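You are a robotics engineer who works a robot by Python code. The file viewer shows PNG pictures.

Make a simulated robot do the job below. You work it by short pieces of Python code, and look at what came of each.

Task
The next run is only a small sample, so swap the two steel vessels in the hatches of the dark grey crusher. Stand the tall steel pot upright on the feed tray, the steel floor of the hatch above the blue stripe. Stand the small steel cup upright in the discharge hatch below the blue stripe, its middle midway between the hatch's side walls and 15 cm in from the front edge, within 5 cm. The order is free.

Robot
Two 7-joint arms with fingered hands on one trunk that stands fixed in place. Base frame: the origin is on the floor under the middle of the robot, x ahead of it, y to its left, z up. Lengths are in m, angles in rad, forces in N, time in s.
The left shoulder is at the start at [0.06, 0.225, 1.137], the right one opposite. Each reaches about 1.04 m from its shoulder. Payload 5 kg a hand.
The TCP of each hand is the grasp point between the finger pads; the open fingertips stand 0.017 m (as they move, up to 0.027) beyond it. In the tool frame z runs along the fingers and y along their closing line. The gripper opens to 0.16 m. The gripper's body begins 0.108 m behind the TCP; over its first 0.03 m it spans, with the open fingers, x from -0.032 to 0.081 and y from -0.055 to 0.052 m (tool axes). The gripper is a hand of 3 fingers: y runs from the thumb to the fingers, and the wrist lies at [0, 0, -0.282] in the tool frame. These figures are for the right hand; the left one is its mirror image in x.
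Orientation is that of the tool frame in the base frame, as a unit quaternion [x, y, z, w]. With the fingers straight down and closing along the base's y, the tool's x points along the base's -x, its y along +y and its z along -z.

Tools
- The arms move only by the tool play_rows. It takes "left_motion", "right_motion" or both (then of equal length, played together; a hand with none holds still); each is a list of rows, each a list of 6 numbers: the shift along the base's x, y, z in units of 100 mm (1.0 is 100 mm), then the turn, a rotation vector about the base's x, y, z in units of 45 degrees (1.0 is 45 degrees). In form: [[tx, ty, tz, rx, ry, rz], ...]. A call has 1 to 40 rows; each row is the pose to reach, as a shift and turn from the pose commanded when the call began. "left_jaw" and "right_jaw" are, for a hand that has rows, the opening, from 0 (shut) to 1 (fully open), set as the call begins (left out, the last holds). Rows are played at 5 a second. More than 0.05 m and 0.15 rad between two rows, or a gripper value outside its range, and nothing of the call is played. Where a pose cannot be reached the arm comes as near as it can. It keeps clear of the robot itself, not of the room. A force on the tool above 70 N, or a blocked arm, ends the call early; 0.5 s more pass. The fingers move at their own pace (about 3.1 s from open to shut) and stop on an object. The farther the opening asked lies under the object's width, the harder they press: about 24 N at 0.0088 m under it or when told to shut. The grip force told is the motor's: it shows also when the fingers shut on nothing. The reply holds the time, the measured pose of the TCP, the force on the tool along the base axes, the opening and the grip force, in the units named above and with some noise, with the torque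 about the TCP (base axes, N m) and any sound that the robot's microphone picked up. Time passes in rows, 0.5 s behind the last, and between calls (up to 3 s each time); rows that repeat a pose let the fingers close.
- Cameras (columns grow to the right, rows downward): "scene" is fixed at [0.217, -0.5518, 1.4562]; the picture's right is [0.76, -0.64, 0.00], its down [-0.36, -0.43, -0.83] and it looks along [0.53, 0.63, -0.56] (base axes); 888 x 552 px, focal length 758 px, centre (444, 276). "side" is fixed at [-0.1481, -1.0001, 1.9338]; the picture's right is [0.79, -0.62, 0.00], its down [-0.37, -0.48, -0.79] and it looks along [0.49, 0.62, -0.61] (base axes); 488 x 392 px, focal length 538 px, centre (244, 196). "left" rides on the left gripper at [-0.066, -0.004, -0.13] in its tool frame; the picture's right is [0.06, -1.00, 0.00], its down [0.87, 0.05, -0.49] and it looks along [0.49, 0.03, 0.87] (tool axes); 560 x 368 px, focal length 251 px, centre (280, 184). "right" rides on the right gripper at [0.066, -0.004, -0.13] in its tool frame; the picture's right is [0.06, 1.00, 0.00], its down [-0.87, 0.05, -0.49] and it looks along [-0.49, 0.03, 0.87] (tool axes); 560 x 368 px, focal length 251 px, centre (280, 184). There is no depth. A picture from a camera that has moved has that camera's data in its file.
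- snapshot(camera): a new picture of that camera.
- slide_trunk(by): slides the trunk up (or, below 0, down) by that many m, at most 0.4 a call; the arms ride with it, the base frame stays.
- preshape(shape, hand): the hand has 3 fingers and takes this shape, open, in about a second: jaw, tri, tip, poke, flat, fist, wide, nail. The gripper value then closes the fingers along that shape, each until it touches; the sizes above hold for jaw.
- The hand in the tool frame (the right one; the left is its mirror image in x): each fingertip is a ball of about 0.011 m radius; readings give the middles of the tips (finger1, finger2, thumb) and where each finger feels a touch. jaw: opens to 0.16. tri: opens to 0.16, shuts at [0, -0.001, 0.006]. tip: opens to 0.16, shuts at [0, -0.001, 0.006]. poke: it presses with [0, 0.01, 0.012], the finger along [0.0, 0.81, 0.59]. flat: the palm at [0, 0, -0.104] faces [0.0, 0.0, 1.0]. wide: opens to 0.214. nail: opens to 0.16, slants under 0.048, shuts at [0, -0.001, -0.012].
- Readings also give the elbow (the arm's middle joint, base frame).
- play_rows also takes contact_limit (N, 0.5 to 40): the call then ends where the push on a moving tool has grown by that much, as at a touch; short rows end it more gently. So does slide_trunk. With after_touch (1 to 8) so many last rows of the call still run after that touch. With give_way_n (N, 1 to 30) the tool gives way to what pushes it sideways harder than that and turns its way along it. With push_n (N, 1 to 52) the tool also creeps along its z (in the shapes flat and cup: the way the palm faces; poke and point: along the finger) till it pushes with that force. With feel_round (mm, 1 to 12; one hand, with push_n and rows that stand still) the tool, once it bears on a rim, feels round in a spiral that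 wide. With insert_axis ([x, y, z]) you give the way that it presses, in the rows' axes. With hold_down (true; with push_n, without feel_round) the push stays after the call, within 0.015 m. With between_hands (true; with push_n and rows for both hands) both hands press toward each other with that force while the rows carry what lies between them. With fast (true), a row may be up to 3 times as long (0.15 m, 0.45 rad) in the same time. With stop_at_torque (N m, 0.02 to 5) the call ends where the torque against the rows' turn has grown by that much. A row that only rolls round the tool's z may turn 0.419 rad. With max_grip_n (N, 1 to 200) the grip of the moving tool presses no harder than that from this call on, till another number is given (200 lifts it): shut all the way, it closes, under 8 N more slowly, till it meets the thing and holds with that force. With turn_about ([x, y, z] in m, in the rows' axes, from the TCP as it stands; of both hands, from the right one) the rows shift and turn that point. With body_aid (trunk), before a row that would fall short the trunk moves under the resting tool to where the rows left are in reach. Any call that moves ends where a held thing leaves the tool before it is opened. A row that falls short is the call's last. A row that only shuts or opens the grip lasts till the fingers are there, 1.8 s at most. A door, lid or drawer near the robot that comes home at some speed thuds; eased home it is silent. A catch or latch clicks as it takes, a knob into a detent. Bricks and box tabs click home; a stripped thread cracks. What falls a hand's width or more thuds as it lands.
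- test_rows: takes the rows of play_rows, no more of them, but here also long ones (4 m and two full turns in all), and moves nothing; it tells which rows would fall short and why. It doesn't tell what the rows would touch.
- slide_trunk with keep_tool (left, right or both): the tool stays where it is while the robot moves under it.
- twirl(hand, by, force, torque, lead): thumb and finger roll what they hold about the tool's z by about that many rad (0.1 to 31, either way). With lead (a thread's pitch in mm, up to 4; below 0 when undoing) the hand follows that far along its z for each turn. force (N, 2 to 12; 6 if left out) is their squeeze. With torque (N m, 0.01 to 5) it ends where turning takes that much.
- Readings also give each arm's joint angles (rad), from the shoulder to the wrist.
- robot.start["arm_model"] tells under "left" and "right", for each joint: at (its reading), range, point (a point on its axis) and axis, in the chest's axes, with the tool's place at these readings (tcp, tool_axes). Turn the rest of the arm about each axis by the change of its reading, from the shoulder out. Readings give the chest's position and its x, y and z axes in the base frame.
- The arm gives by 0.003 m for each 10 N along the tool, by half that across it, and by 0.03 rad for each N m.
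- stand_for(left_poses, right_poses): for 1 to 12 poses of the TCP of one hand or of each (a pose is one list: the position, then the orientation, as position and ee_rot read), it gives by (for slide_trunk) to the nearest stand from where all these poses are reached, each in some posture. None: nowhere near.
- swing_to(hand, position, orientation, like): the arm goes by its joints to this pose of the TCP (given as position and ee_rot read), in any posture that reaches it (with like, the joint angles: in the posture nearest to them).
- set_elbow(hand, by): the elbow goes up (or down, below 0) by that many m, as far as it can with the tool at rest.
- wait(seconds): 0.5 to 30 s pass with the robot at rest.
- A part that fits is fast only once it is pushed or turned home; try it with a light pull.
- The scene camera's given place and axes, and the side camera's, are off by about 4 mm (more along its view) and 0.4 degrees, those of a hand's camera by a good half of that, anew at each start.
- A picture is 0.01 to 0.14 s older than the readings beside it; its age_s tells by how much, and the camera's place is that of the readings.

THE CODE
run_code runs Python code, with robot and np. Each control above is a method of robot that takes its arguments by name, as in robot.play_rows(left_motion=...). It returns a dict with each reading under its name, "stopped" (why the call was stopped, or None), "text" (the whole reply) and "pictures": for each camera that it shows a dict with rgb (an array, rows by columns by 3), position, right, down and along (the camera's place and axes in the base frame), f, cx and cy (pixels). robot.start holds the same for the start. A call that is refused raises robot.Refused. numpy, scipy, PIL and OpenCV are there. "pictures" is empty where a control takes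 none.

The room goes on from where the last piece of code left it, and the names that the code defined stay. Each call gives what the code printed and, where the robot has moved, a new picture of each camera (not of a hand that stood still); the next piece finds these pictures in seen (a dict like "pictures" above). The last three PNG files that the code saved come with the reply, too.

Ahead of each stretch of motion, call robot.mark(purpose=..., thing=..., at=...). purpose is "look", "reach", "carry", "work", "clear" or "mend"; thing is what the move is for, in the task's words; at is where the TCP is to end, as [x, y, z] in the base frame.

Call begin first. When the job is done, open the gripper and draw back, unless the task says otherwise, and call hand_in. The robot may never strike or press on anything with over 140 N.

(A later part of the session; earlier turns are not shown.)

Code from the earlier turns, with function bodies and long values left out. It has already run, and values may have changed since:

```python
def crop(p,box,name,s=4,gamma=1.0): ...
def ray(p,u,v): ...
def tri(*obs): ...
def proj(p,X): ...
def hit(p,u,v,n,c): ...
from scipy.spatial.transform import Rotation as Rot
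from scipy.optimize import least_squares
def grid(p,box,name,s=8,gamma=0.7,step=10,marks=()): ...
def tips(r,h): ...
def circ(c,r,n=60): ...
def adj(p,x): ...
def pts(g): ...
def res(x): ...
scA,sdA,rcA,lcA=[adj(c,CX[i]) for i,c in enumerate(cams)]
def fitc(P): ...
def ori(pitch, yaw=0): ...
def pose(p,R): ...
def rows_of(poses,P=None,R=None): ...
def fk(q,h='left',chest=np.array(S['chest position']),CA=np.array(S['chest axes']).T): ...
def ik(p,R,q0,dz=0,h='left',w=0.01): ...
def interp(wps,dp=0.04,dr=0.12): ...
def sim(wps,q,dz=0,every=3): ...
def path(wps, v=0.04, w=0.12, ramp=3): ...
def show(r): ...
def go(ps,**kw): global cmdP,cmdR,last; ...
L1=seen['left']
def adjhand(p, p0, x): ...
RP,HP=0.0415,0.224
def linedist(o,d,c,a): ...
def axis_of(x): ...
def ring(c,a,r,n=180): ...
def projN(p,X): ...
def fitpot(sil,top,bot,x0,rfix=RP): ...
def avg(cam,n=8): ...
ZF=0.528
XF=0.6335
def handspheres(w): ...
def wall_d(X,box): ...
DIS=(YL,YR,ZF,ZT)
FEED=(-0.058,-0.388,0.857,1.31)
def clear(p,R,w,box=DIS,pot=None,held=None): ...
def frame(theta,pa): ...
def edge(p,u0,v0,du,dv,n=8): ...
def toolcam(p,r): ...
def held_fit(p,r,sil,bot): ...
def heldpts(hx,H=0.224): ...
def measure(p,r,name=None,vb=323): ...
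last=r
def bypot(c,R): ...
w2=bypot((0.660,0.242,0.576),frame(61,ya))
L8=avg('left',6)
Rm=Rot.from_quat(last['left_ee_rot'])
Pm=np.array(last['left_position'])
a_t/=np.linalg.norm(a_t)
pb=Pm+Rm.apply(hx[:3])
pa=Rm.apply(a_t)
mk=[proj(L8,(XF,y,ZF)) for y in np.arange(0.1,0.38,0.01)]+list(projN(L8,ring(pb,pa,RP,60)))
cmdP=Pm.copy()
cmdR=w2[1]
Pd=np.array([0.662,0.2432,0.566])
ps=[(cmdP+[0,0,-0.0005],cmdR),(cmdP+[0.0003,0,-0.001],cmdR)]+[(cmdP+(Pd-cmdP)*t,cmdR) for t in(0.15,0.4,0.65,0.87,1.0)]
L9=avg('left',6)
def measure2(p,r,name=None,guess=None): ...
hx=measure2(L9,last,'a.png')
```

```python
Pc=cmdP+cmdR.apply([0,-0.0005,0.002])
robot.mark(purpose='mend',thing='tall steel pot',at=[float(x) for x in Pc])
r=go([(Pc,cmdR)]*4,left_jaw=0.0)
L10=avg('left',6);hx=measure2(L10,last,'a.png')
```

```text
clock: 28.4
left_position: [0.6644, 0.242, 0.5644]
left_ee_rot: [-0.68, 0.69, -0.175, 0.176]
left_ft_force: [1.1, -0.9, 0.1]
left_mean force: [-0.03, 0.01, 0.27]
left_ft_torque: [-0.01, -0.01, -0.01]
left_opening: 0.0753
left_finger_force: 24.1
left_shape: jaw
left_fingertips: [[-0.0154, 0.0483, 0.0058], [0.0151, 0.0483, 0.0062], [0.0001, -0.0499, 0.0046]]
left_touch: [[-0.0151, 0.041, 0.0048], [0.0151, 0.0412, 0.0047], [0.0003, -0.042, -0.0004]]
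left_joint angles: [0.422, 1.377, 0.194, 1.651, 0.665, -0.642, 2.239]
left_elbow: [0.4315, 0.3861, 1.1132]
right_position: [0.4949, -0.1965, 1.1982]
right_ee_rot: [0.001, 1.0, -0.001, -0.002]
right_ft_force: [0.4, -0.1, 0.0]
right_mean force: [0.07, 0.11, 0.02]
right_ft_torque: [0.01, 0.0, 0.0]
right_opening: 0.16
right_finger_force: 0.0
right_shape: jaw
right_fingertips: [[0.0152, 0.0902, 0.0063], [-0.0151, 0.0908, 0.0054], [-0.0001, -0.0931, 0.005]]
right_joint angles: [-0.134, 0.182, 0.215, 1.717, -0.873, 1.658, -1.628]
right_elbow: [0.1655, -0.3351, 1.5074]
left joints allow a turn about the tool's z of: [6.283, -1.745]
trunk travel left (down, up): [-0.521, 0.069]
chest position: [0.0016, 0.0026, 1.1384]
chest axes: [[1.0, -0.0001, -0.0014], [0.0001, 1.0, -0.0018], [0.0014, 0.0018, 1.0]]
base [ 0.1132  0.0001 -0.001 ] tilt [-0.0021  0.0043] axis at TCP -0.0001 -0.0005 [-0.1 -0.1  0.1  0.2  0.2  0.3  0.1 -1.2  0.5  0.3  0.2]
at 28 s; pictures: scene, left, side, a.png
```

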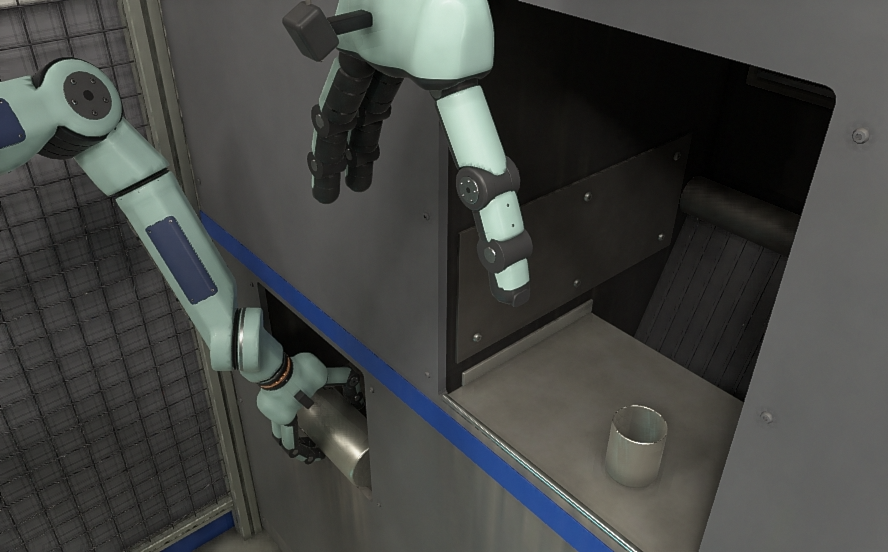

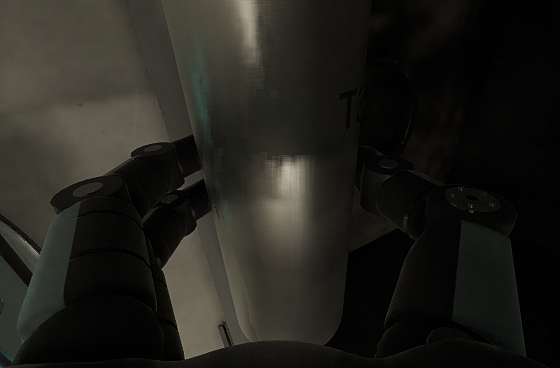

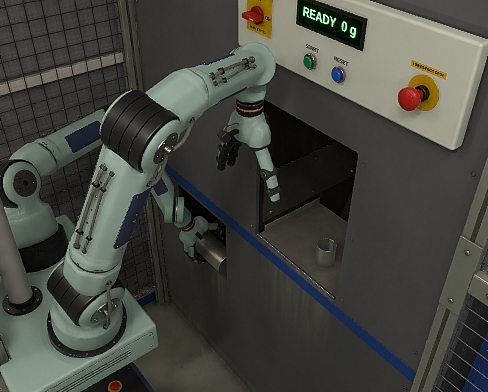

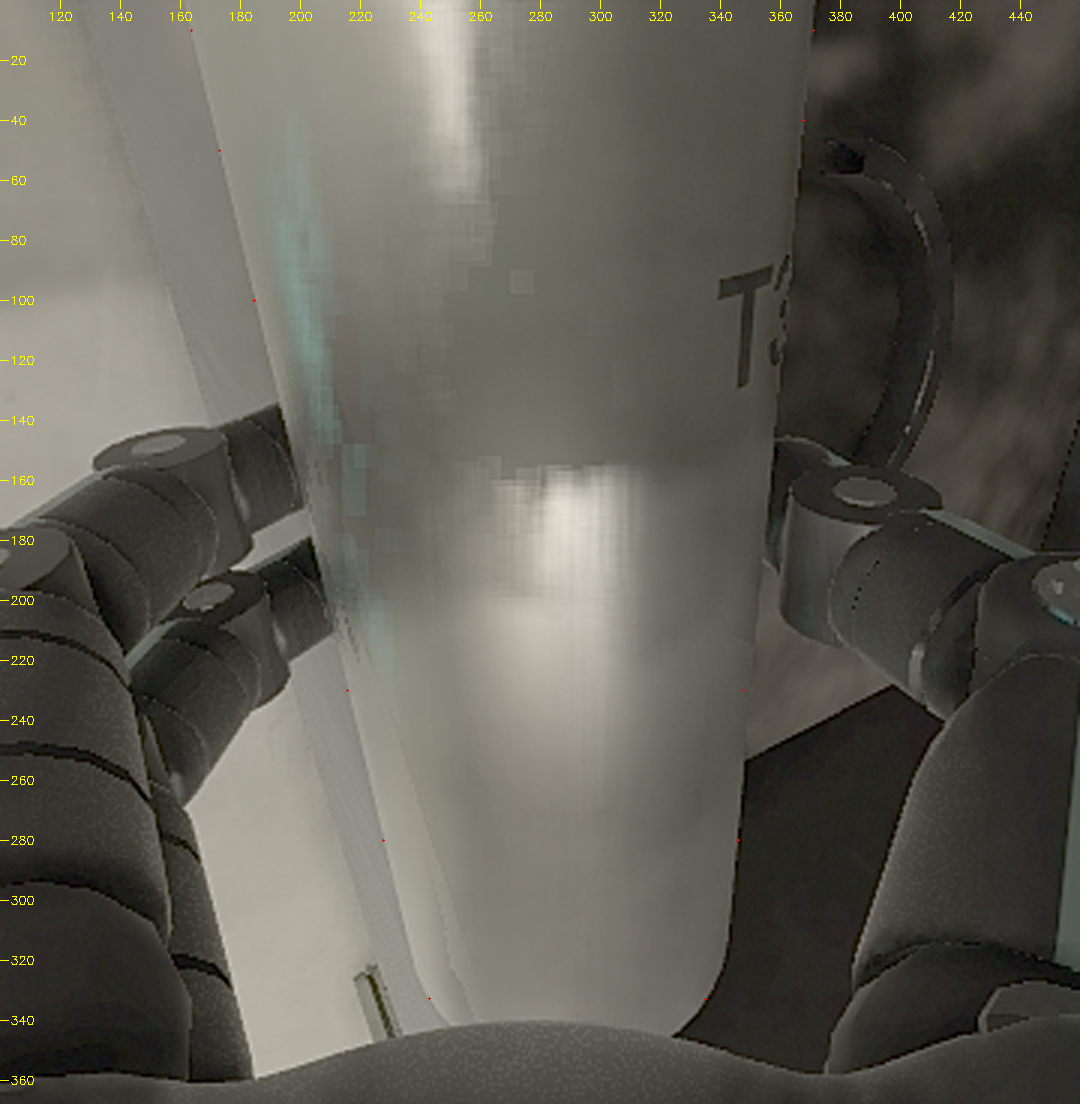

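```python
HELD=heldpts(hx)
def dcr(X):
    return np.maximum(np.min(list(wall_d(X,DIS).values()),0),np.min(list(wall_d(X,FEED).values()),0))
def cl2(p,R,w,held=None,pots=()):
    Sx=handspheres(w);X=np.array(p)+R.apply(Sx[:,:3]);o=[(dcr(X)-Sx[:,3]).min()]
    H=None
    if held is not None:H=np.array(p)+R.apply(held);o.append(dcr(H).min())
    for c,a,rad,h in pots:
        def dd(X):
            t=(X-c)@a;dr=np.linalg.norm(X-c-np.outer(t,a),axis=1)-rad;dz=np.abs(t)-h/2
            return np.where((dr>0)&(dz>0),np.hypot(dr,dz),np.maximum(dr,dz))
        o.append((dd(X)-Sx[:,3]).min())
        if H is not None:o.append(dd(H).min())
    return np.round(o,3)
def orr(pitch,yaw,roll): return ori(pitch,yaw)*Rot.from_euler('z',roll,degrees=True)
print((orr(61,0,-90)*cmdR.inv()).magnitude())
CUP=(np.array([0.715,-0.268,0.888]),np.array([0,0,1.]),0.027,0.064)
wp=[((0.648,0.242,0.588),orr(52,0,-90)),((0.57,0.238,0.635),orr(28,-2,-88)),((0.54,0.14,0.75),orr(12,-18,-45)),((0.545,-0.02,0.90),orr(2,-28,-8)),((0.575,-0.16,1.0),orr(0,-18,0))]
ps=path(wp,v=0.028,w=0.10,ramp=4);print(len(ps))
q=np.array(last['left_joint angles'])
for p,R in ps:
    q,e,P=ik(p,R,q);print(np.round(p,3),cl2(p,R,0.076,HELD,[CUP]),np.round(q,2),round(e,3),np.round(P[3],2),np.round(P[5],2))
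print(robot.test_rows(left_motion=rows_of(ps+[((0.78,-0.17,0.985),orr(0,-8,0))]))['text'])
```

```text
0.011999424049761294
33
[0.661 0.243 0.568] [ 0.004 -0.002  0.463  0.447] [ 0.46  1.38  0.22  1.68  0.61 -0.69  2.28] 0.0 [0.42 0.4  1.12] [0.52 0.24 0.81]
[0.657 0.243 0.576] [0.011 0.006 0.469 0.443] [ 0.51  1.38  0.26  1.73  0.55 -0.78  2.34] 0.0 [0.42 0.41 1.11] [0.5  0.24 0.81]
[0.649 0.242 0.587] [0.02  0.017 0.478 0.438] [ 0.57  1.39  0.3   1.8   0.47 -0.92  2.42] 0.0 [0.4  0.43 1.1 ] [0.48 0.24 0.81]
[0.634 0.241 0.599] [0.034 0.027 0.485 0.434] [ 0.65  1.41  0.33  1.89  0.36 -1.09  2.5 ] 0.0 [0.39 0.45 1.08] [0.44 0.24 0.8 ]
[0.614 0.241 0.608] [0.05  0.026 0.492 0.432] [ 0.73  1.45  0.34  1.96  0.25 -1.26  2.56] 0.0 [0.37 0.47 1.06] [0.4  0.24 0.79]
[0.593 0.24  0.618] [0.068 0.025 0.502 0.431] [ 0.81  1.49  0.34  2.02  0.15 -1.41  2.6 ] 0.0 [0.35 0.49 1.04] [0.36 0.24 0.78]
[0.574 0.239 0.63 ] [0.085 0.033 0.509 0.43 ] [ 0.87  1.52  0.31  2.06  0.03 -1.54  2.63] 0.0 [0.33 0.5  1.02] [0.33 0.25 0.77]
[0.564 0.235 0.647] [0.092 0.042 0.503 0.424] [ 0.9   1.54  0.29  2.09 -0.05 -1.62  2.64] 0.0 [0.32 0.51 1.01] [0.31 0.25 0.77]
[0.558 0.227 0.661] [0.086 0.051 0.491 0.417] [ 0.9   1.54  0.26  2.11 -0.1  -1.68  2.6 ] 0.0 [0.32 0.51 1.01] [0.3  0.25 0.77]
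[0.553 0.219 0.672] [0.081 0.061 0.477 0.411] [ 0.88  1.53  0.23  2.13 -0.13 -1.72  2.56] 0.0 [0.32 0.5  1.01] [0.29 0.25 0.77]
[0.55  0.209 0.683] [0.078 0.054 0.464 0.406] [ 0.86  1.52  0.21  2.15 -0.14 -1.76  2.51] 0.0 [0.33 0.5  1.02] [0.28 0.25 0.77]
[0.547 0.199 0.693] [0.076 0.041 0.45  0.401] [ 0.83  1.51  0.18  2.16 -0.15 -1.79  2.45] 0.0 [0.34 0.49 1.02] [0.28 0.25 0.78]
[0.545 0.189 0.703] [0.075 0.029 0.436 0.397] [ 0.79  1.5   0.16  2.18 -0.15 -1.82  2.39] 0.0 [0.35 0.49 1.03] [0.28 0.24 0.78]
[0.543 0.177 0.713] [0.076 0.02  0.422 0.393] [ 0.76  1.49  0.15  2.2  -0.15 -1.85  2.33] 0.0 [0.36 0.48 1.04] [0.28 0.24 0.79]
[0.541 0.166 0.724] [0.077 0.015 0.408 0.389] [ 0.72  1.48  0.13  2.22 -0.14 -1.88  2.27] 0.0 [0.37 0.47 1.05] [0.28 0.24 0.79]
[0.54  0.153 0.737] [0.079 0.014 0.393 0.383] [ 0.68  1.47  0.12  2.24 -0.13 -1.91  2.2 ] 0.0 [0.38 0.46 1.05] [0.28 0.23 0.8 ]
[0.54  0.138 0.752] [0.081 0.014 0.377 0.374] [ 0.64  1.46  0.12  2.26 -0.12 -1.94  2.13] 0.0 [0.39 0.45 1.06] [0.28 0.22 0.81]
[0.54  0.123 0.768] [0.073 0.015 0.36  0.363] [ 0.6   1.45  0.12  2.28 -0.1  -1.98  2.06] 0.0 [0.39 0.44 1.07] [0.28 0.22 0.82]
[0.54  0.106 0.785] [0.063 0.017 0.343 0.351] [ 0.56  1.44  0.12  2.3  -0.08 -2.01  1.99] 0.0 [0.4  0.43 1.08] [0.28 0.21 0.83]
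[0.541 0.088 0.803] [0.058 0.02  0.326 0.332] [ 0.51  1.42  0.13  2.32 -0.06 -2.04  1.92] 0.0 [0.41 0.41 1.09] [0.28 0.2  0.84]
[0.541 0.069 0.821] [0.055 0.023 0.309 0.313] [ 0.46  1.41  0.14  2.34 -0.03 -2.07  1.85] 0.0 [0.42 0.4  1.1 ] [0.29 0.19 0.85]
[0.542 0.048 0.84 ] [0.053 0.026 0.292 0.293] [ 0.41  1.39  0.16  2.36  0.   -2.09  1.78] 0.0 [0.43 0.38 1.12] [0.29 0.17 0.86]
[0.543 0.028 0.859] [0.051 0.029 0.275 0.274] [ 0.36  1.38  0.18  2.38  0.05 -2.11  1.71] 0.0 [0.44 0.36 1.13] [0.29 0.16 0.88]
[0.544 0.007 0.878] [0.049 0.033 0.259 0.256] [ 0.31  1.37  0.22  2.39  0.1  -2.13  1.65] 0.0 [0.44 0.35 1.14] [0.3  0.14 0.89]
[ 0.545 -0.015  0.896] [0.048 0.035 0.242 0.237] [ 0.27  1.37  0.27  2.4   0.18 -2.15  1.59] 0.0 [0.45 0.33 1.15] [0.3  0.12 0.91]
[ 0.546 -0.036  0.913] [0.047 0.037 0.224 0.218] [ 0.24  1.37  0.34  2.41  0.26 -2.18  1.53] 0.0 [0.45 0.32 1.15] [0.3  0.09 0.92]
[ 0.55  -0.059  0.93 ] [0.045 0.036 0.207 0.199] [ 0.2   1.38  0.42  2.4   0.35 -2.21  1.48] 0.0 [0.46 0.3  1.15] [0.3  0.07 0.94]
[ 0.554 -0.081  0.947] [0.042 0.036 0.19  0.18 ] [ 0.17  1.39  0.49  2.38  0.45 -2.23  1.43] 0.0 [0.46 0.28 1.16] [0.3  0.04 0.95]
[ 0.559 -0.103  0.962] [0.038 0.036 0.174 0.159] [ 0.13  1.41  0.57  2.35  0.54 -2.25  1.38] 0.0 [0.46 0.26 1.16] [0.3  0.01 0.96]
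[ 0.565 -0.126  0.978] [0.04  0.029 0.16  0.139] [ 0.09  1.43  0.64  2.31  0.63 -2.28  1.34] 0.0 [0.46 0.24 1.16] [ 0.3  -0.02  0.98]
[ 0.57  -0.143  0.989] [0.047 0.03  0.152 0.124] [ 0.06  1.46  0.7   2.26  0.7  -2.31  1.32] 0.0 [0.46 0.23 1.15] [ 0.31 -0.05  0.99]
[ 0.573 -0.154  0.996] [0.054 0.033 0.147 0.114] [ 0.04  1.48  0.74  2.23  0.74 -2.34  1.3 ] 0.0 [0.46 0.22 1.15] [ 0.31 -0.06  1.  ]
[ 0.575 -0.16   1.   ] [0.058 0.035 0.145 0.109] [ 0.03  1.49  0.76  2.21  0.77 -2.35  1.3 ] 0.0 [0.46 0.21 1.15] [ 0.31 -0.07  1.  ]
every row is in reach
left fingertips at the last pose, as now bent (base frame): [[0.794, -0.123, 0.999], [0.794, -0.123, 0.969], [0.779, -0.22, 0.984]]
at 28 s; pictures: scene, side
```

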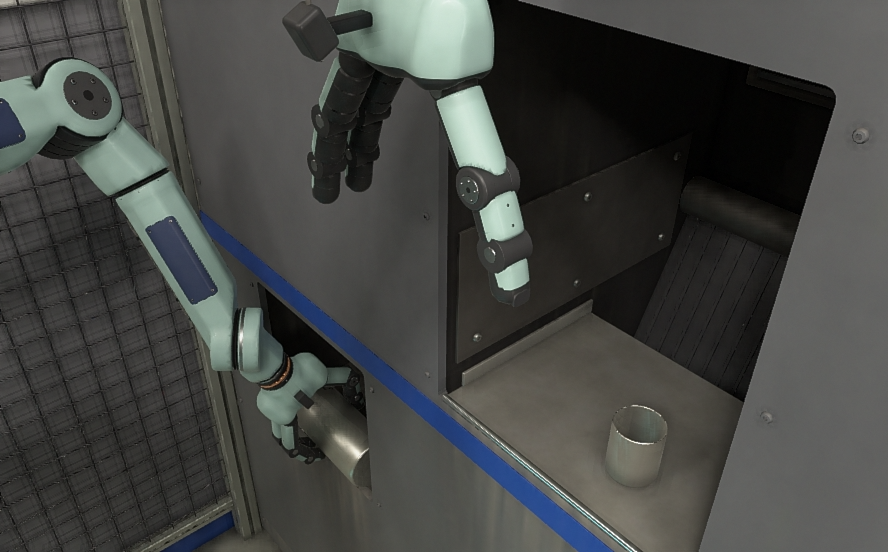

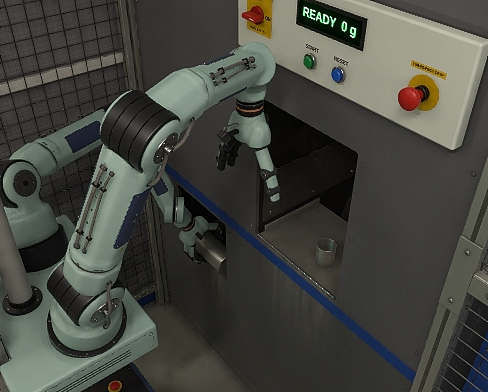

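```python
print('fence foot (left cam)',[hit(lcA,u,v,(0,0,1),0) for u,v in[(212,50),(228,150)]])
print('fence foot (scene)',[hit(scA,u,v,(0,0,1),0) for u,v in[(235,527),(185,552),(247,538),(262,532)]])
print('fence by right cam',[hit(rcA,u,v,(0,0,1),0) for u,v in[(441,92),(470,5)]])
wp=[((0.650,0.242,0.588),orr(55,0,-90)),((0.567,0.238,0.635),orr(40,0,-84)),((0.533,0.14,0.75),orr(17,-12,-42)),((0.54,-0.02,0.90),orr(2,-26,-7)),((0.575,-0.16,1.0),orr(0,-18,0))]
ps=path(wp,v=0.028,w=0.10,ramp=4);print(len(ps))
q=np.array(last['left_joint angles'])
for p,R in ps[::2]:
    q,e,P=ik(p,R,q);print(np.round(p,3),cl2(p,R,0.076,HELD,[CUP]),np.round(q,2),round(e,3),np.round(P[3],2),np.round(P[5],2))
print(robot.test_rows(left_motion=rows_of(ps+[((0.78,-0.17,0.985),orr(0,-8,0))]))['text'])
```

```text
fence foot (left cam) [array([0.5832, 0.5775, 0.    ]), array([0.1027, 0.5843, 0.    ])]
fence foot (scene) [array([0.5895, 0.6158, 0.    ]), array([0.4726, 0.6268, 0.    ]), array([0.596 , 0.5708, 0.    ]), array([0.6301, 0.5633, 0.    ])]
fence by right cam [array([0.5851, 0.6231, 0.    ]), array([0.2261, 0.6125, 0.    ])]
32
[0.661 0.243 0.57 ] [ 0.006 -0.     0.463  0.446] [ 0.46  1.37  0.22  1.68  0.62 -0.69  2.28] 0.0 [0.42 0.4  1.12] [0.52 0.24 0.81]
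[0.641 0.242 0.596] [0.033 0.026 0.478 0.434] [ 0.57  1.36  0.3   1.85  0.48 -0.94  2.42] 0.0 [0.4  0.43 1.11] [0.47 0.24 0.82]
[0.59 0.24 0.62] [0.079 0.025 0.491 0.432] [ 0.7   1.39  0.32  2.05  0.34 -1.28  2.53] 0.0 [0.37 0.47 1.09] [0.39 0.24 0.82]
[0.559 0.234 0.65 ] [0.088 0.047 0.495 0.426] [ 0.78  1.42  0.3   2.18  0.23 -1.55  2.54] 0.0 [0.36 0.49 1.06] [0.33 0.24 0.82]
[0.547 0.218 0.675] [0.082 0.063 0.472 0.416] [ 0.77  1.44  0.26  2.23  0.18 -1.72  2.47] 0.0 [0.36 0.48 1.06] [0.3  0.23 0.82]
[0.54  0.198 0.695] [0.078 0.039 0.446 0.407] [ 0.73  1.46  0.22  2.27  0.15 -1.84  2.38] 0.0 [0.37 0.47 1.06] [0.29 0.22 0.82]
[0.535 0.175 0.716] [0.078 0.024 0.418 0.398] [ 0.68  1.46  0.19  2.3   0.14 -1.94  2.27] 0.0 [0.38 0.46 1.06] [0.28 0.21 0.82]
[0.533 0.148 0.741] [0.08  0.022 0.387 0.386] [ 0.62  1.47  0.17  2.32  0.14 -2.04  2.16] 0.0 [0.39 0.44 1.06] [0.27 0.2  0.83]
[0.533 0.119 0.772] [0.08  0.024 0.356 0.366] [ 0.55  1.46  0.16  2.35  0.15 -2.13  2.05] 0.0 [0.41 0.42 1.07] [0.27 0.19 0.84]
[0.534 0.086 0.805] [0.068 0.027 0.324 0.333] [ 0.46  1.45  0.15  2.37  0.15 -2.19  1.95] 0.0 [0.42 0.39 1.09] [0.27 0.17 0.85]
[0.536 0.047 0.842] [0.061 0.034 0.292 0.295] [ 0.36  1.42  0.16  2.39  0.18 -2.24  1.83] 0.0 [0.44 0.36 1.11] [0.28 0.16 0.87]
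[0.538 0.005 0.879] [0.056 0.04  0.26  0.258] [ 0.26  1.39  0.21  2.41  0.25 -2.27  1.72] 0.0 [0.45 0.33 1.14] [0.29 0.13 0.89]
[ 0.542 -0.038  0.914] [0.053 0.042 0.225 0.22 ] [ 0.19  1.39  0.33  2.42  0.39 -2.31  1.61] 0.0 [0.46 0.3  1.15] [0.29 0.08 0.92]
[ 0.551 -0.082  0.947] [0.046 0.04  0.191 0.181] [ 0.11  1.39  0.47  2.38  0.55 -2.33  1.52] 0.0 [0.46 0.26 1.16] [0.29 0.03 0.95]
[ 0.564 -0.126  0.978] [0.041 0.03  0.161 0.14 ] [ 0.03  1.4   0.6   2.3   0.71 -2.34  1.45] 0.0 [0.46 0.23 1.17] [ 0.3  -0.02  0.98]
[ 0.573 -0.154  0.996] [0.054 0.033 0.147 0.114] [-0.02  1.43  0.68  2.23  0.81 -2.36  1.41] 0.0 [0.46 0.2  1.17] [ 0.31 -0.06  1.  ]
every row is in reach
left fingertips at the last pose, as now bent (base frame): [[0.794, -0.123, 0.999], [0.794, -0.123, 0.969], [0.779, -0.22, 0.984]]
at 28 s; pictures: scene, side
```

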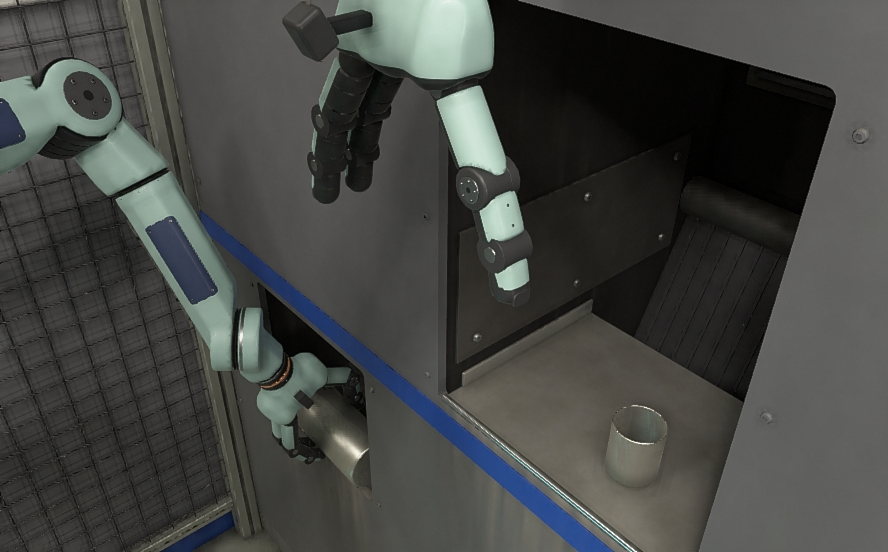

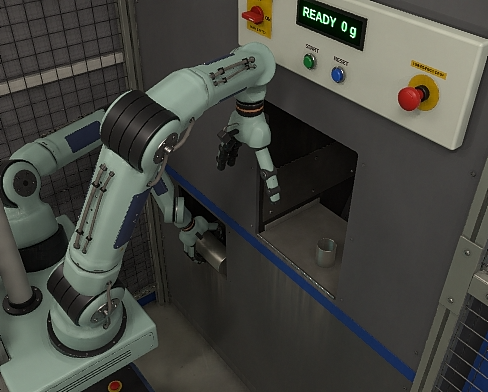

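```python
wp=[((0.650,0.242,0.588),orr(57,0,-90)),((0.567,0.236,0.63),orr(47,0,-83)),((0.533,0.13,0.74),orr(19,-10,-38)),((0.54,-0.02,0.90),orr(2,-25,-6)),((0.575,-0.16,1.0),orr(0,-18,0))]
ps=path(wp,v=0.028,w=0.10,ramp=4);print(len(ps))
q=np.array(last['left_joint angles']);ey=[];cs=[];q4=[]
for p,R in ps:
    q,e,P=ik(p,R,q);ey.append(P[3][1]);cs.append(cl2(p,R,0.076,HELD,[CUP]));q4.append(q[3])
print(max(ey),np.min(cs[2:],0),max(q4))
if max(ey)<0.485 and np.min(cs[2:])>0.015:
    robot.mark(purpose='carry',thing='tall steel pot',at=[0.78,-0.17,0.969])
    r=go(ps)
```

```text
33
0.4667323697703784 [0.036 0.02  0.145 0.109] 2.415817453284989
clock: 35.4
left_position: [0.5775, -0.16, 1.0001]
left_ee_rot: [0.109, 0.697, -0.113, 0.699]
left_ft_force: [-0.2, 0.6, -8.9]
left_ft_torque: [-0.05, -0.02, 0.0]
left_opening: 0.0744
left_finger_force: 24.0
left_shape: jaw
left_fingertips: [[-0.0154, 0.0483, 0.0058], [0.0144, 0.0494, 0.0061], [0.0002, -0.049, 0.0055]]
left_touch: [[-0.0145, 0.0408, 0.0051], [0.015, 0.0411, 0.005], [-0.0005, -0.0407, -0.0006]]
left_joint angles: [-0.115, 1.384, 0.623, 2.201, 0.906, -2.368, 1.522]
left_elbow: [0.4576, 0.1757, 1.2024]
right_position: [0.4951, -0.1965, 1.1981]
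right_ee_rot: [0.001, 1.0, -0.001, -0.003]
right_ft_force: [0.4, -0.7, -0.2]
right_ft_torque: [0.03, -0.01, 0.04]
right_opening: 0.16
right_finger_force: 0.0
right_shape: jaw
right_fingertips: [[0.0152, 0.0902, 0.0063], [-0.0151, 0.0908, 0.0054], [-0.0001, -0.0931, 0.005]]
right_joint angles: [-0.14, 0.183, 0.206, 1.724, -0.867, 1.646, -1.621]
right_elbow: [0.1688, -0.3351, 1.5109]
left joints allow a turn about the tool's z of: [5.411, -2.618]
trunk travel left (down, up): [-0.521, 0.069]
chest position: [0.0013, 0.0015, 1.1425]
chest axes: [[1.0, 0.0, -0.0015], [0.0, 1.0, -0.0015], [0.0015, 0.0015, 1.0]]
at 35 s; pictures: scene, left, side
```

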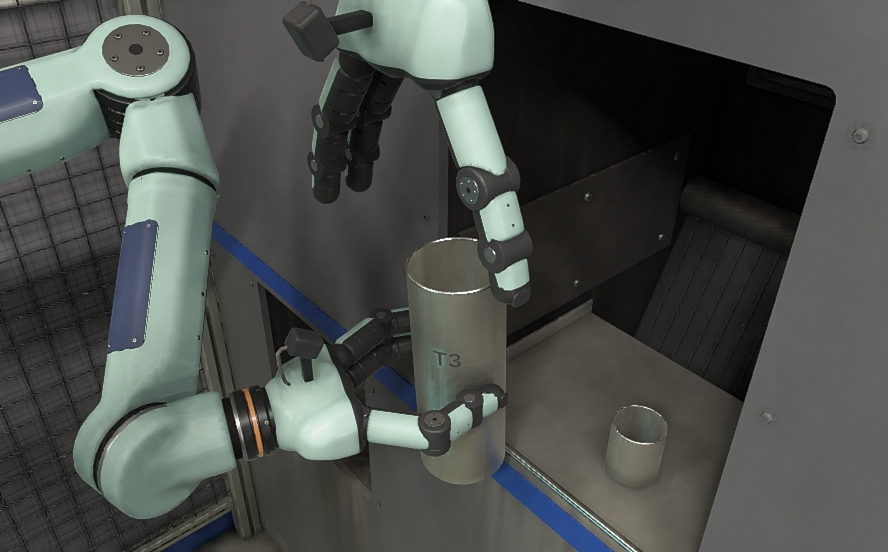

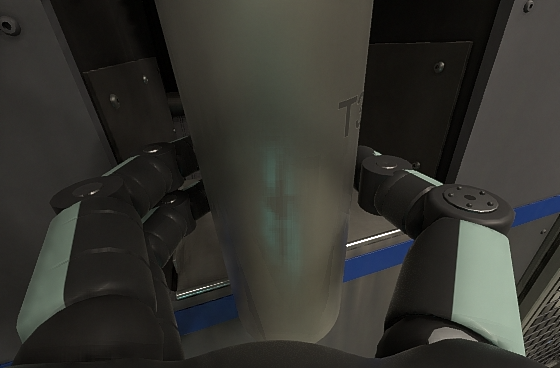

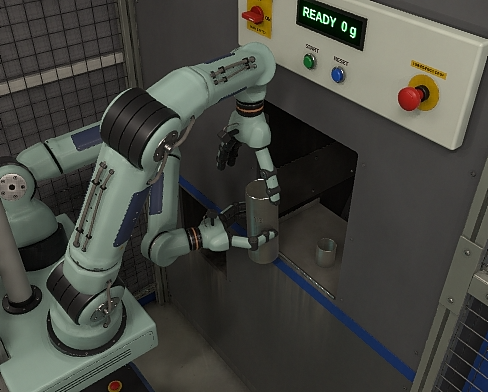

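```python
L11=avg('left',6);sc11=avg('scene',4)
for k in('position','right','down','along'):sc11[k]=scA[k]
g=[(158,10),(168,50),(181,100),(217,230),(229,280),(372,10),(370,40),(348,230),(343,280)]
hx=measure2(L11,last,'a.png',g)
Rm=Rot.from_quat(last['left_ee_rot']);Pm=np.array(last['left_position'])
a_t=np.array([-1,hx[3],hx[4]]);a_t/=np.linalg.norm(a_t)
pb=Pm+Rm.apply(hx[:3]);pa=Rm.apply(a_t);print('base',pb,'axis',pa)
mk=list(projN(scA,ring(pb,pa,RP,60)))+list(projN(scA,ring(pb+pa*0.223,pa,RP,60)))
grid(sc11,(380,220,540,500),'b.png',4,0.7,10,mk)
```

```text
base [0.1091 0.0004 0.003 ] tilt [ 0.0032 -0.0407] axis at TCP 0.0007 -0.0014 [-0.   0.  -0.  -0.2  0.5  0.3 -0.  -0.5 -0.4  0.4  0.4]
base [ 0.5807 -0.1612  0.891 ] axis [-0.0396  0.0217  0.999 ]
at 35 s; pictures: a.png, b.png
```

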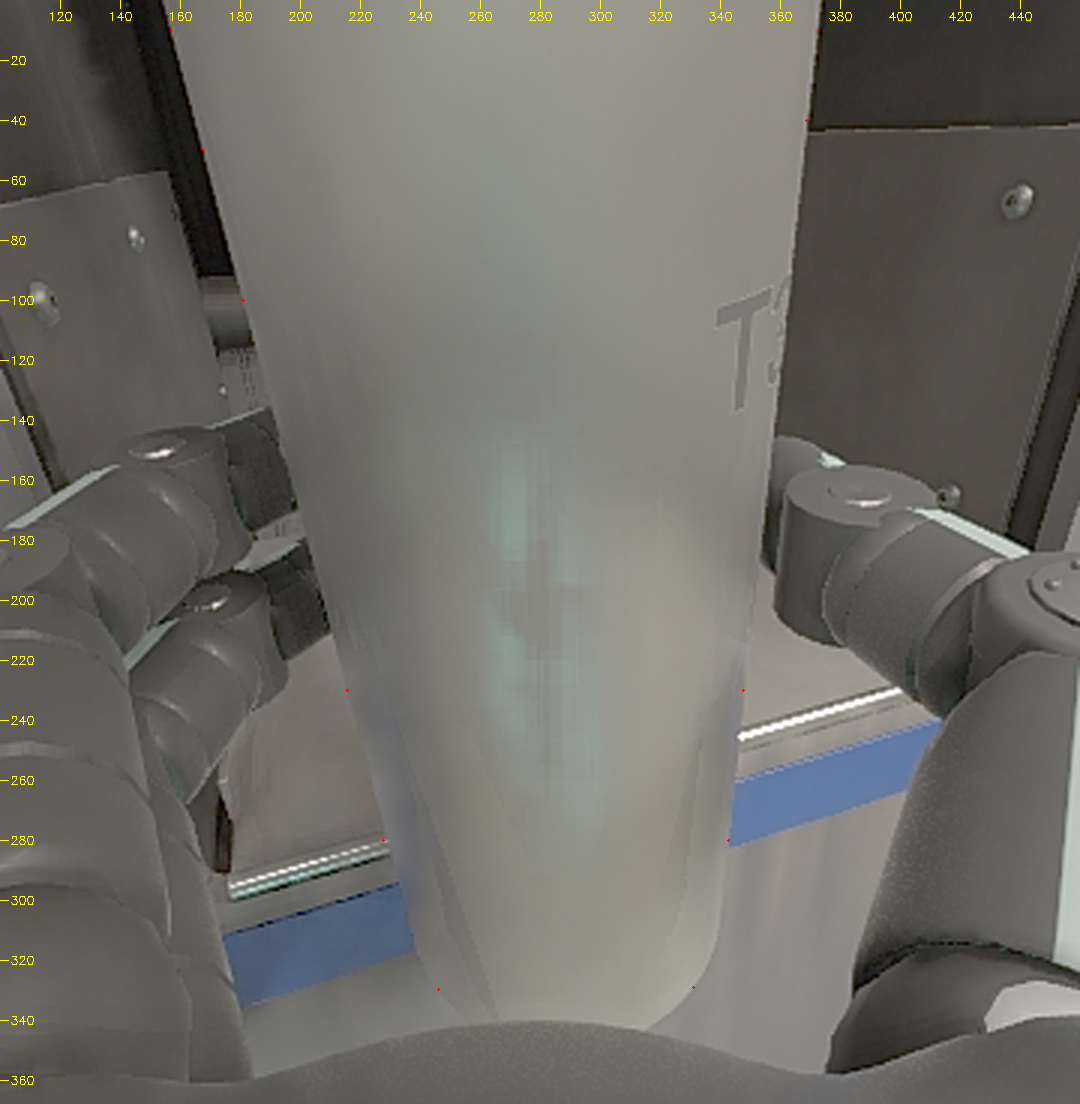

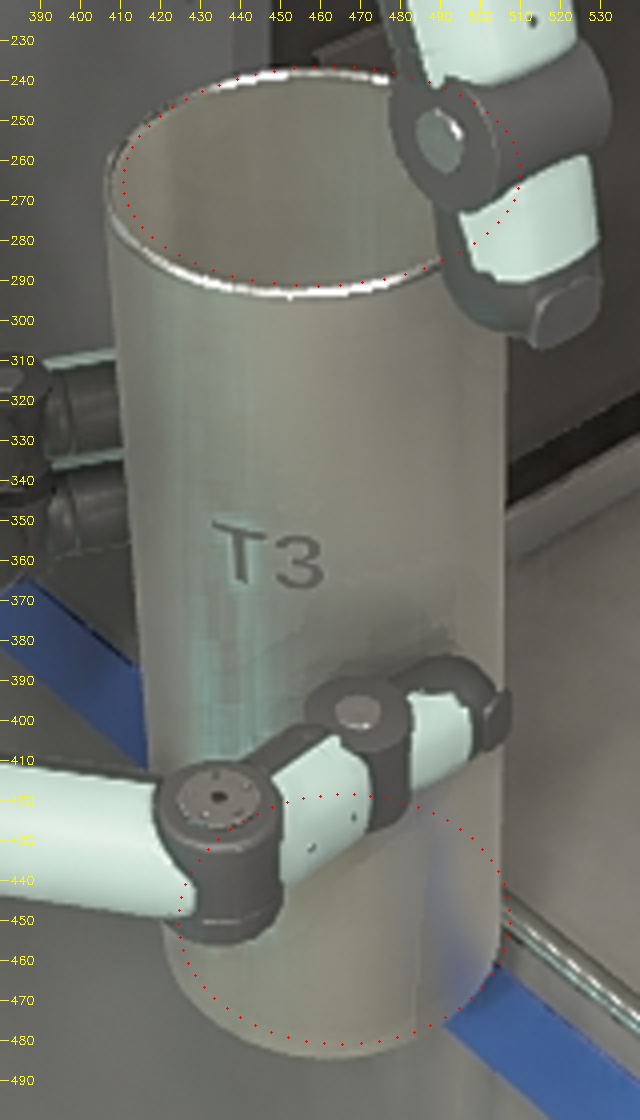

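```python
HELD=heldpts(hx)
def upright(R,a_t):
    a=R.apply(a_t);v=np.cross(a,[0,0,1]);return Rot.from_rotvec(v/np.linalg.norm(v)*np.arcsin(np.linalg.norm(v)))*R
dR=Rm*cmdR.inv();print('measured-vs-commanded',dR.as_rotvec(),Pm-cmdP)
a_c=cmdR.inv().apply(pa)   # pot axis in the commanded tool frame
Rset=upright(orr(0,-8,0),a_c)
Pset=np.array([0.777,-0.165,0.976])
ps=path([((0.68,-0.163,0.993),upright(orr(0,-11,0),a_c)),(Pset,Rset)],v=0.025,w=0.1,ramp=3)
for p,R in ps:print(np.round(p,3),cl2(p,R,0.076,HELD,[CUP]))
print(cl2(Pset,Rset,0.105))
robot.mark(purpose='carry',thing='tall steel pot',at=[0.777,-0.165,0.968])
r=go(ps)
if r and not r['stopped']:
    r=go(interp([(cmdP,cmdR),(Pset-[0,0,0.018],Rset)],0.002),contact_limit=7)
```

```text
measured-vs-commanded [-0.006  -0.0019 -0.0013] [0.0025 0.     0.0001]
[ 0.583 -0.16   1.   ] [0.054 0.036 0.138 0.1  ]
[ 0.598 -0.161  0.999] [0.047 0.034 0.126 0.09 ]
[ 0.62  -0.161  0.998] [0.038 0.032 0.108 0.075]
[ 0.643 -0.162  0.996] [0.032 0.03  0.092 0.061]
[ 0.665 -0.163  0.994] [0.028 0.028 0.078 0.05 ]
[ 0.688 -0.163  0.992] [0.025 0.026 0.069 0.042]
[ 0.71  -0.164  0.989] [0.027 0.023 0.063 0.038]
[ 0.733 -0.164  0.985] [0.028 0.019 0.057 0.038]
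[ 0.755 -0.165  0.981] [0.029 0.014 0.053 0.043]
[ 0.77  -0.165  0.978] [0.029 0.011 0.051 0.049]
[ 0.777 -0.165  0.976] [0.029 0.01  0.049 0.052]
[0.015]
clock: 38.1
left_position: [0.7775, -0.1649, 0.9762]
left_ee_rot: [0.052, 0.72, -0.046, 0.69]
left_ft_force: [-0.9, 0.3, -3.6]
left_ft_torque: [-0.07, 0.01, 0.0]
left_opening: 0.0743
left_finger_force: 24.5
left_shape: jaw
left_fingertips: [[-0.0154, 0.0483, 0.0058], [0.0146, 0.048, 0.0066], [0.0002, -0.049, 0.0055]]
left_touch: [[-0.0151, 0.0413, 0.0051], [0.0152, 0.0412, 0.005], [-0.0003, -0.0396, -0.0006]]
left_joint angles: [-0.202, 1.391, 0.489, 1.604, 0.719, -1.691, 1.225]
left_elbow: [0.4479, 0.144, 1.2048]
right_position: [0.495, -0.1965, 1.1981]
right_ee_rot: [0.001, 1.0, -0.001, -0.002]
right_ft_force: [-0.4, 0.4, 0.1]
right_ft_torque: [0.01, 0.01, 0.0]
right_opening: 0.16
right_finger_force: 0.0
right_shape: jaw
right_fingertips: [[0.0152, 0.0902, 0.0063], [-0.0151, 0.0908, 0.0054], [-0.0001, -0.0931, 0.005]]
right_joint angles: [-0.14, 0.183, 0.206, 1.726, -0.867, 1.644, -1.621]
right_elbow: [0.1688, -0.3351, 1.5109]
left joints allow a turn about the tool's z of: [5.236, -2.793]
trunk travel left (down, up): [-0.521, 0.069]
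chest position: [0.0012, 0.0015, 1.1425]
chest axes: [[1.0, 0.0, -0.0014], [0.0, 1.0, -0.0015], [0.0014, 0.0015, 1.0]]
clock: 39.2
left_position: [0.7771, -0.1645, 0.976]
left_ee_rot: [0.052, 0.721, -0.047, 0.689]
left_ft_force: [-1.3, 0.5, -2.9]
left_ft_torque: [-0.1, 0.0, -0.06]
left_opening: 0.0743
left_finger_force: 24.3
left_shape: jaw
left_fingertips: [[-0.0154, 0.0483, 0.0058], [0.0146, 0.048, 0.0066], [0.0002, -0.049, 0.0055]]
left_touch: [[-0.015, 0.0407, 0.004], [0.0149, 0.0405, 0.005], [0.0001, -0.0415, -0.0009]]
left_joint angles: [-0.202, 1.389, 0.489, 1.607, 0.719, -1.689, 1.225]
left_elbow: [0.4525, 0.1447, 1.2079]
right_position: [0.4949, -0.1966, 1.1981]
right_ee_rot: [0.001, 1.0, -0.001, -0.002]
right_ft_force: [-0.9, -0.6, 0.7]
right_ft_torque: [-0.03, 0.01, -0.04]
right_opening: 0.16
right_finger_force: 0.0
right_shape: jaw
right_fingertips: [[0.0152, 0.0902, 0.0063], [-0.0151, 0.0908, 0.0054], [-0.0001, -0.0931, 0.005]]
right_joint angles: [-0.14, 0.183, 0.206, 1.724, -0.867, 1.646, -1.621]
right_elbow: [0.1688, -0.3351, 1.5109]
left joints allow a turn about the tool's z of: [5.236, -2.793]
trunk travel left (down, up): [-0.525, 0.065]
chest position: [0.0011, 0.0016, 1.1424]
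chest axes: [[1.0, -0.0001, -0.0013], [0.0001, 1.0, -0.0016], [0.0013, 0.0016, 1.0]]
stopped in row 3 (left hand): the force on the tool changed by as much as was asked; the commanded pose now lies on the row's line, as far along as the tool got
at 39 s; pictures: scene, left, side
```

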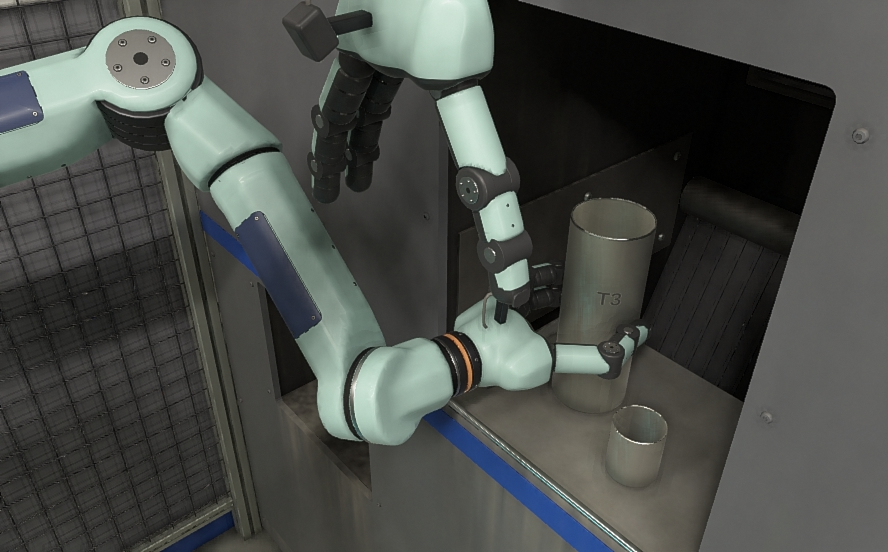

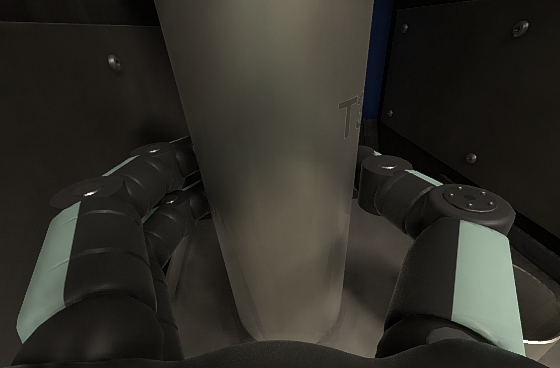

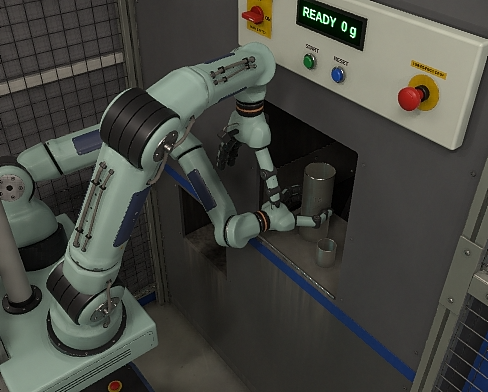

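```python
L12=avg('left',6);sc12=avg('scene',4)
for k in('position','right','down','along'):sc12[k]=scA[k]
hx=measure2(L12,last,None,g)
Rm=Rot.from_quat(last['left_ee_rot']);Pm=np.array(last['left_position'])
a_t=np.array([-1,hx[3],hx[4]]);a_t/=np.linalg.norm(a_t)
pb=Pm+Rm.apply(hx[:3]);pa=Rm.apply(a_t);print('base',pb,'axis',pa)
mk=list(projN(scA,ring(pb,pa,RP,60)))+list(projN(scA,ring(pb+pa*0.223,pa,RP,60)))
grid(sc12,(520,180,700,500),'b.png',4,0.7,10,mk)
mk=list(projN(L12,ring(np.array([0.715,-0.268,0.92]),np.array([0,0,1.]),0.0265,60)))
grid(L12,(460,230,560,368),'a.png',7,0.6,10,mk)
print('thumb',proj(scA,tips(last,'left')[2]))
print('screw',tri((scA,576.5,282.5),(L12,113,62)))
```

```text
base [ 0.1084 -0.0011  0.0016] tilt [ 0.0026 -0.0446] axis at TCP -0.0008 -0.0033 [ 0.2  0.1 -0.2 -0.3 -0.1  0.   0.  -0.1 -0.3  0.1  0.2]
base [ 0.7737 -0.1647  0.8676] axis [ 0.0009 -0.0014  1.    ]
thumb [641.7575 329.553 ]
screw (array([ 0.7201, -0.1428,  1.0351]), [[-16.9, -11.0], [94.2, 23.4]])
at 39 s; pictures: b.png, a.png
```

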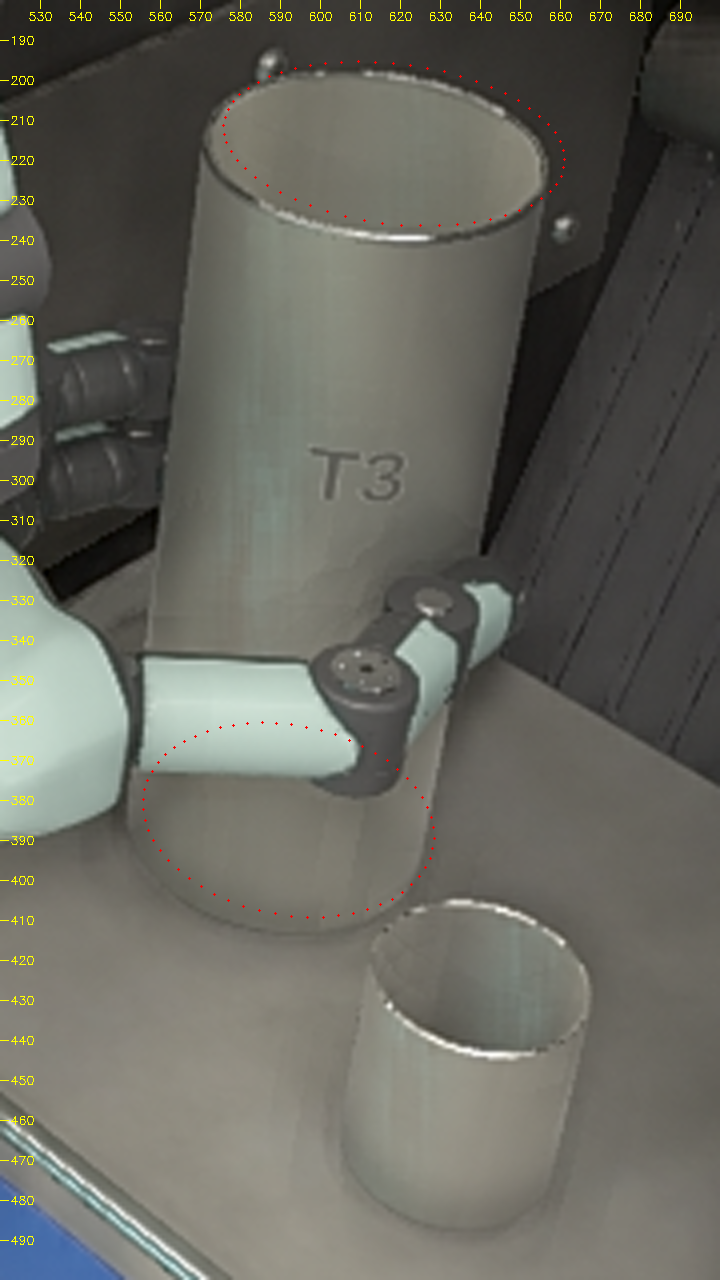

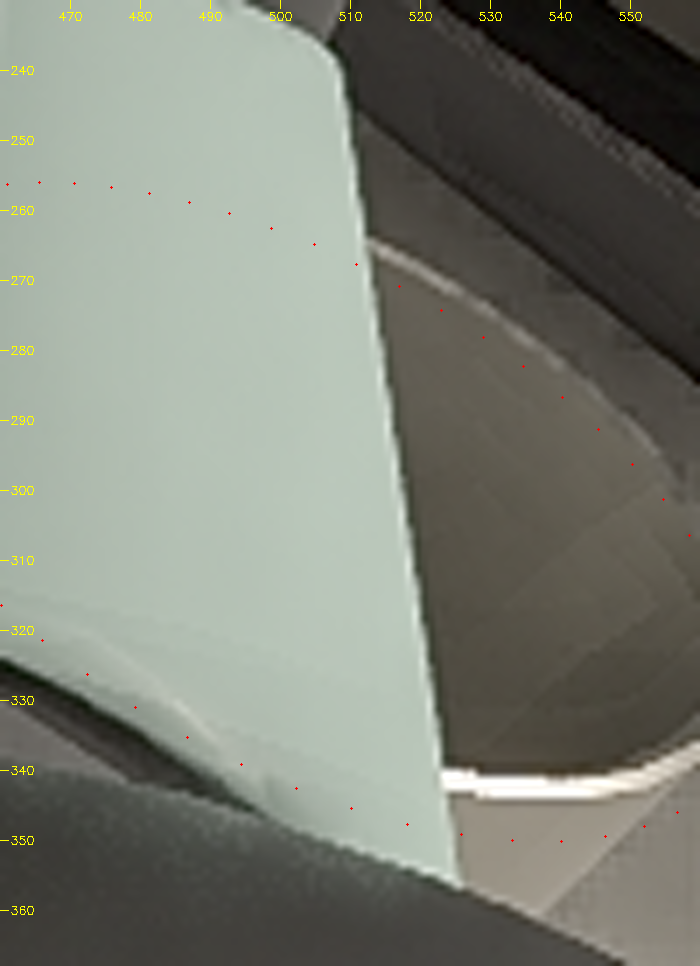

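```python
def fitrim(obs,x0):
    def f(x):
        Rg=np.array(circ(x[:3],x[3],2500));return [np.linalg.norm(projN(p,Rg)-[u,v],axis=1).min() for p,u,v in obs]
    return least_squares(f,x0,diff_step=2e-4,x_scale=0.001)
scr=[(scA,u,v) for u,v in [(635,405.5),(648,408),(660.5,415.5),(667,428),(660,440.5),(645,443.8),(630,440.5),(617.3,431.3),(612.3,420),(616,412.5)]]
o=fitrim(scr+[(L12,514,265.3),(L12,535,277.5),(L12,552,292.5),(L12,526,341.7),(L12,545,342.3),(L12,557,338)],[0.714,-0.268,0.924,0.0265]);print(o.x,np.round(o.fun,1))
print('stop L9 inner bottom',[hit(L9,u,v,(0,0,1),0.527) for u,v in[(374,57.5),(388,61),(397,85),(396,120),(388,145)]])
print('stop L1 inner bottom',[hit(L1,u,v,(0,0,1),0.527) for u,v in[(314.5,163.5),(345,173)]])
b=hit(L1,320,163.7,(0,0,1),0.527);print('stop top',hit(L1,320,158,(1,0,0),b[0]),hit(L1,320,156.5,(1,0,0),b[0]+0.005))
POT2=(np.array([0.775,-0.165,0.974]),np.array([0,0,1.]),RP,0.224)
CUP=(np.array([o.x[0],o.x[1],o.x[2]-0.031]),np.array([0,0,1.]),0.027,0.062)
FEED=(-0.058,-0.388,0.862,1.31)
cmdP=Pm.copy();cmdR=Rset
wp=[((0.70,-0.158,0.977),orr(4,-8,0)),((0.655,-0.205,0.962),orr(11,-11,0)),((0.652,-0.256,0.925),orr(17,-12,0))]
ps=[(cmdP-[0,0,0.0005],cmdR)]*2+path(wp,v=0.025,w=0.1,ramp=3)
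for p,R in ps:print(np.round(p,3),cl2(p,R,0.102,None,[POT2,CUP]))
print(robot.test_rows(left_motion=rows_of(ps+[((0.717,-0.269,0.903),orr(17,-12,0))]))['text'])
```

```text
[ 0.7158 -0.2692  0.9216  0.0257] [0.5 1.1 1.5 1.5 0.7 1.6 2.2 2.5 3.  1.3 0.7 1.1 1.1 1.  1.1 1.5]
stop L9 inner bottom [array([0.7717, 0.292 , 0.527 ]), array([0.7877, 0.288 , 0.527 ]), array([0.8026, 0.2678, 0.527 ]), array([0.8082, 0.2361, 0.527 ]), array([0.802 , 0.2127, 0.527 ])]
stop L1 inner bottom [array([0.8139, 0.2371, 0.527 ]), array([0.7775, 0.191 , 0.527 ])]
stop top [0.8122 0.2279 0.5384] [0.8172 0.2273 0.5387]
[ 0.777 -0.164  0.976] [0.016 0.008 0.042]
[ 0.777 -0.164  0.976] [0.016 0.008 0.042]
[ 0.769 -0.163  0.976] [0.015 0.008 0.044]
[ 0.754 -0.161  0.977] [0.012 0.01  0.045]
[ 0.731 -0.159  0.977] [0.01  0.02  0.046]
[ 0.707 -0.158  0.977] [0.01  0.033 0.049]
[ 0.685 -0.164  0.976] [0.015 0.044 0.049]
[ 0.668 -0.179  0.971] [0.032 0.047 0.047]
[ 0.657 -0.199  0.965] [0.052 0.049 0.046]
[ 0.654 -0.219  0.954] [0.065 0.048 0.042]
[ 0.652 -0.238  0.94 ] [0.051 0.049 0.042]
[ 0.652 -0.25   0.93 ] [0.041 0.051 0.045]
[ 0.652 -0.256  0.925] [0.036 0.053 0.047]
every row is in reach
left fingertips at the last pose, as now bent (base frame): [[0.738, -0.225, 0.915], [0.729, -0.223, 0.886], [0.713, -0.318, 0.901]]
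at 39 s; pictures: scene, side
```

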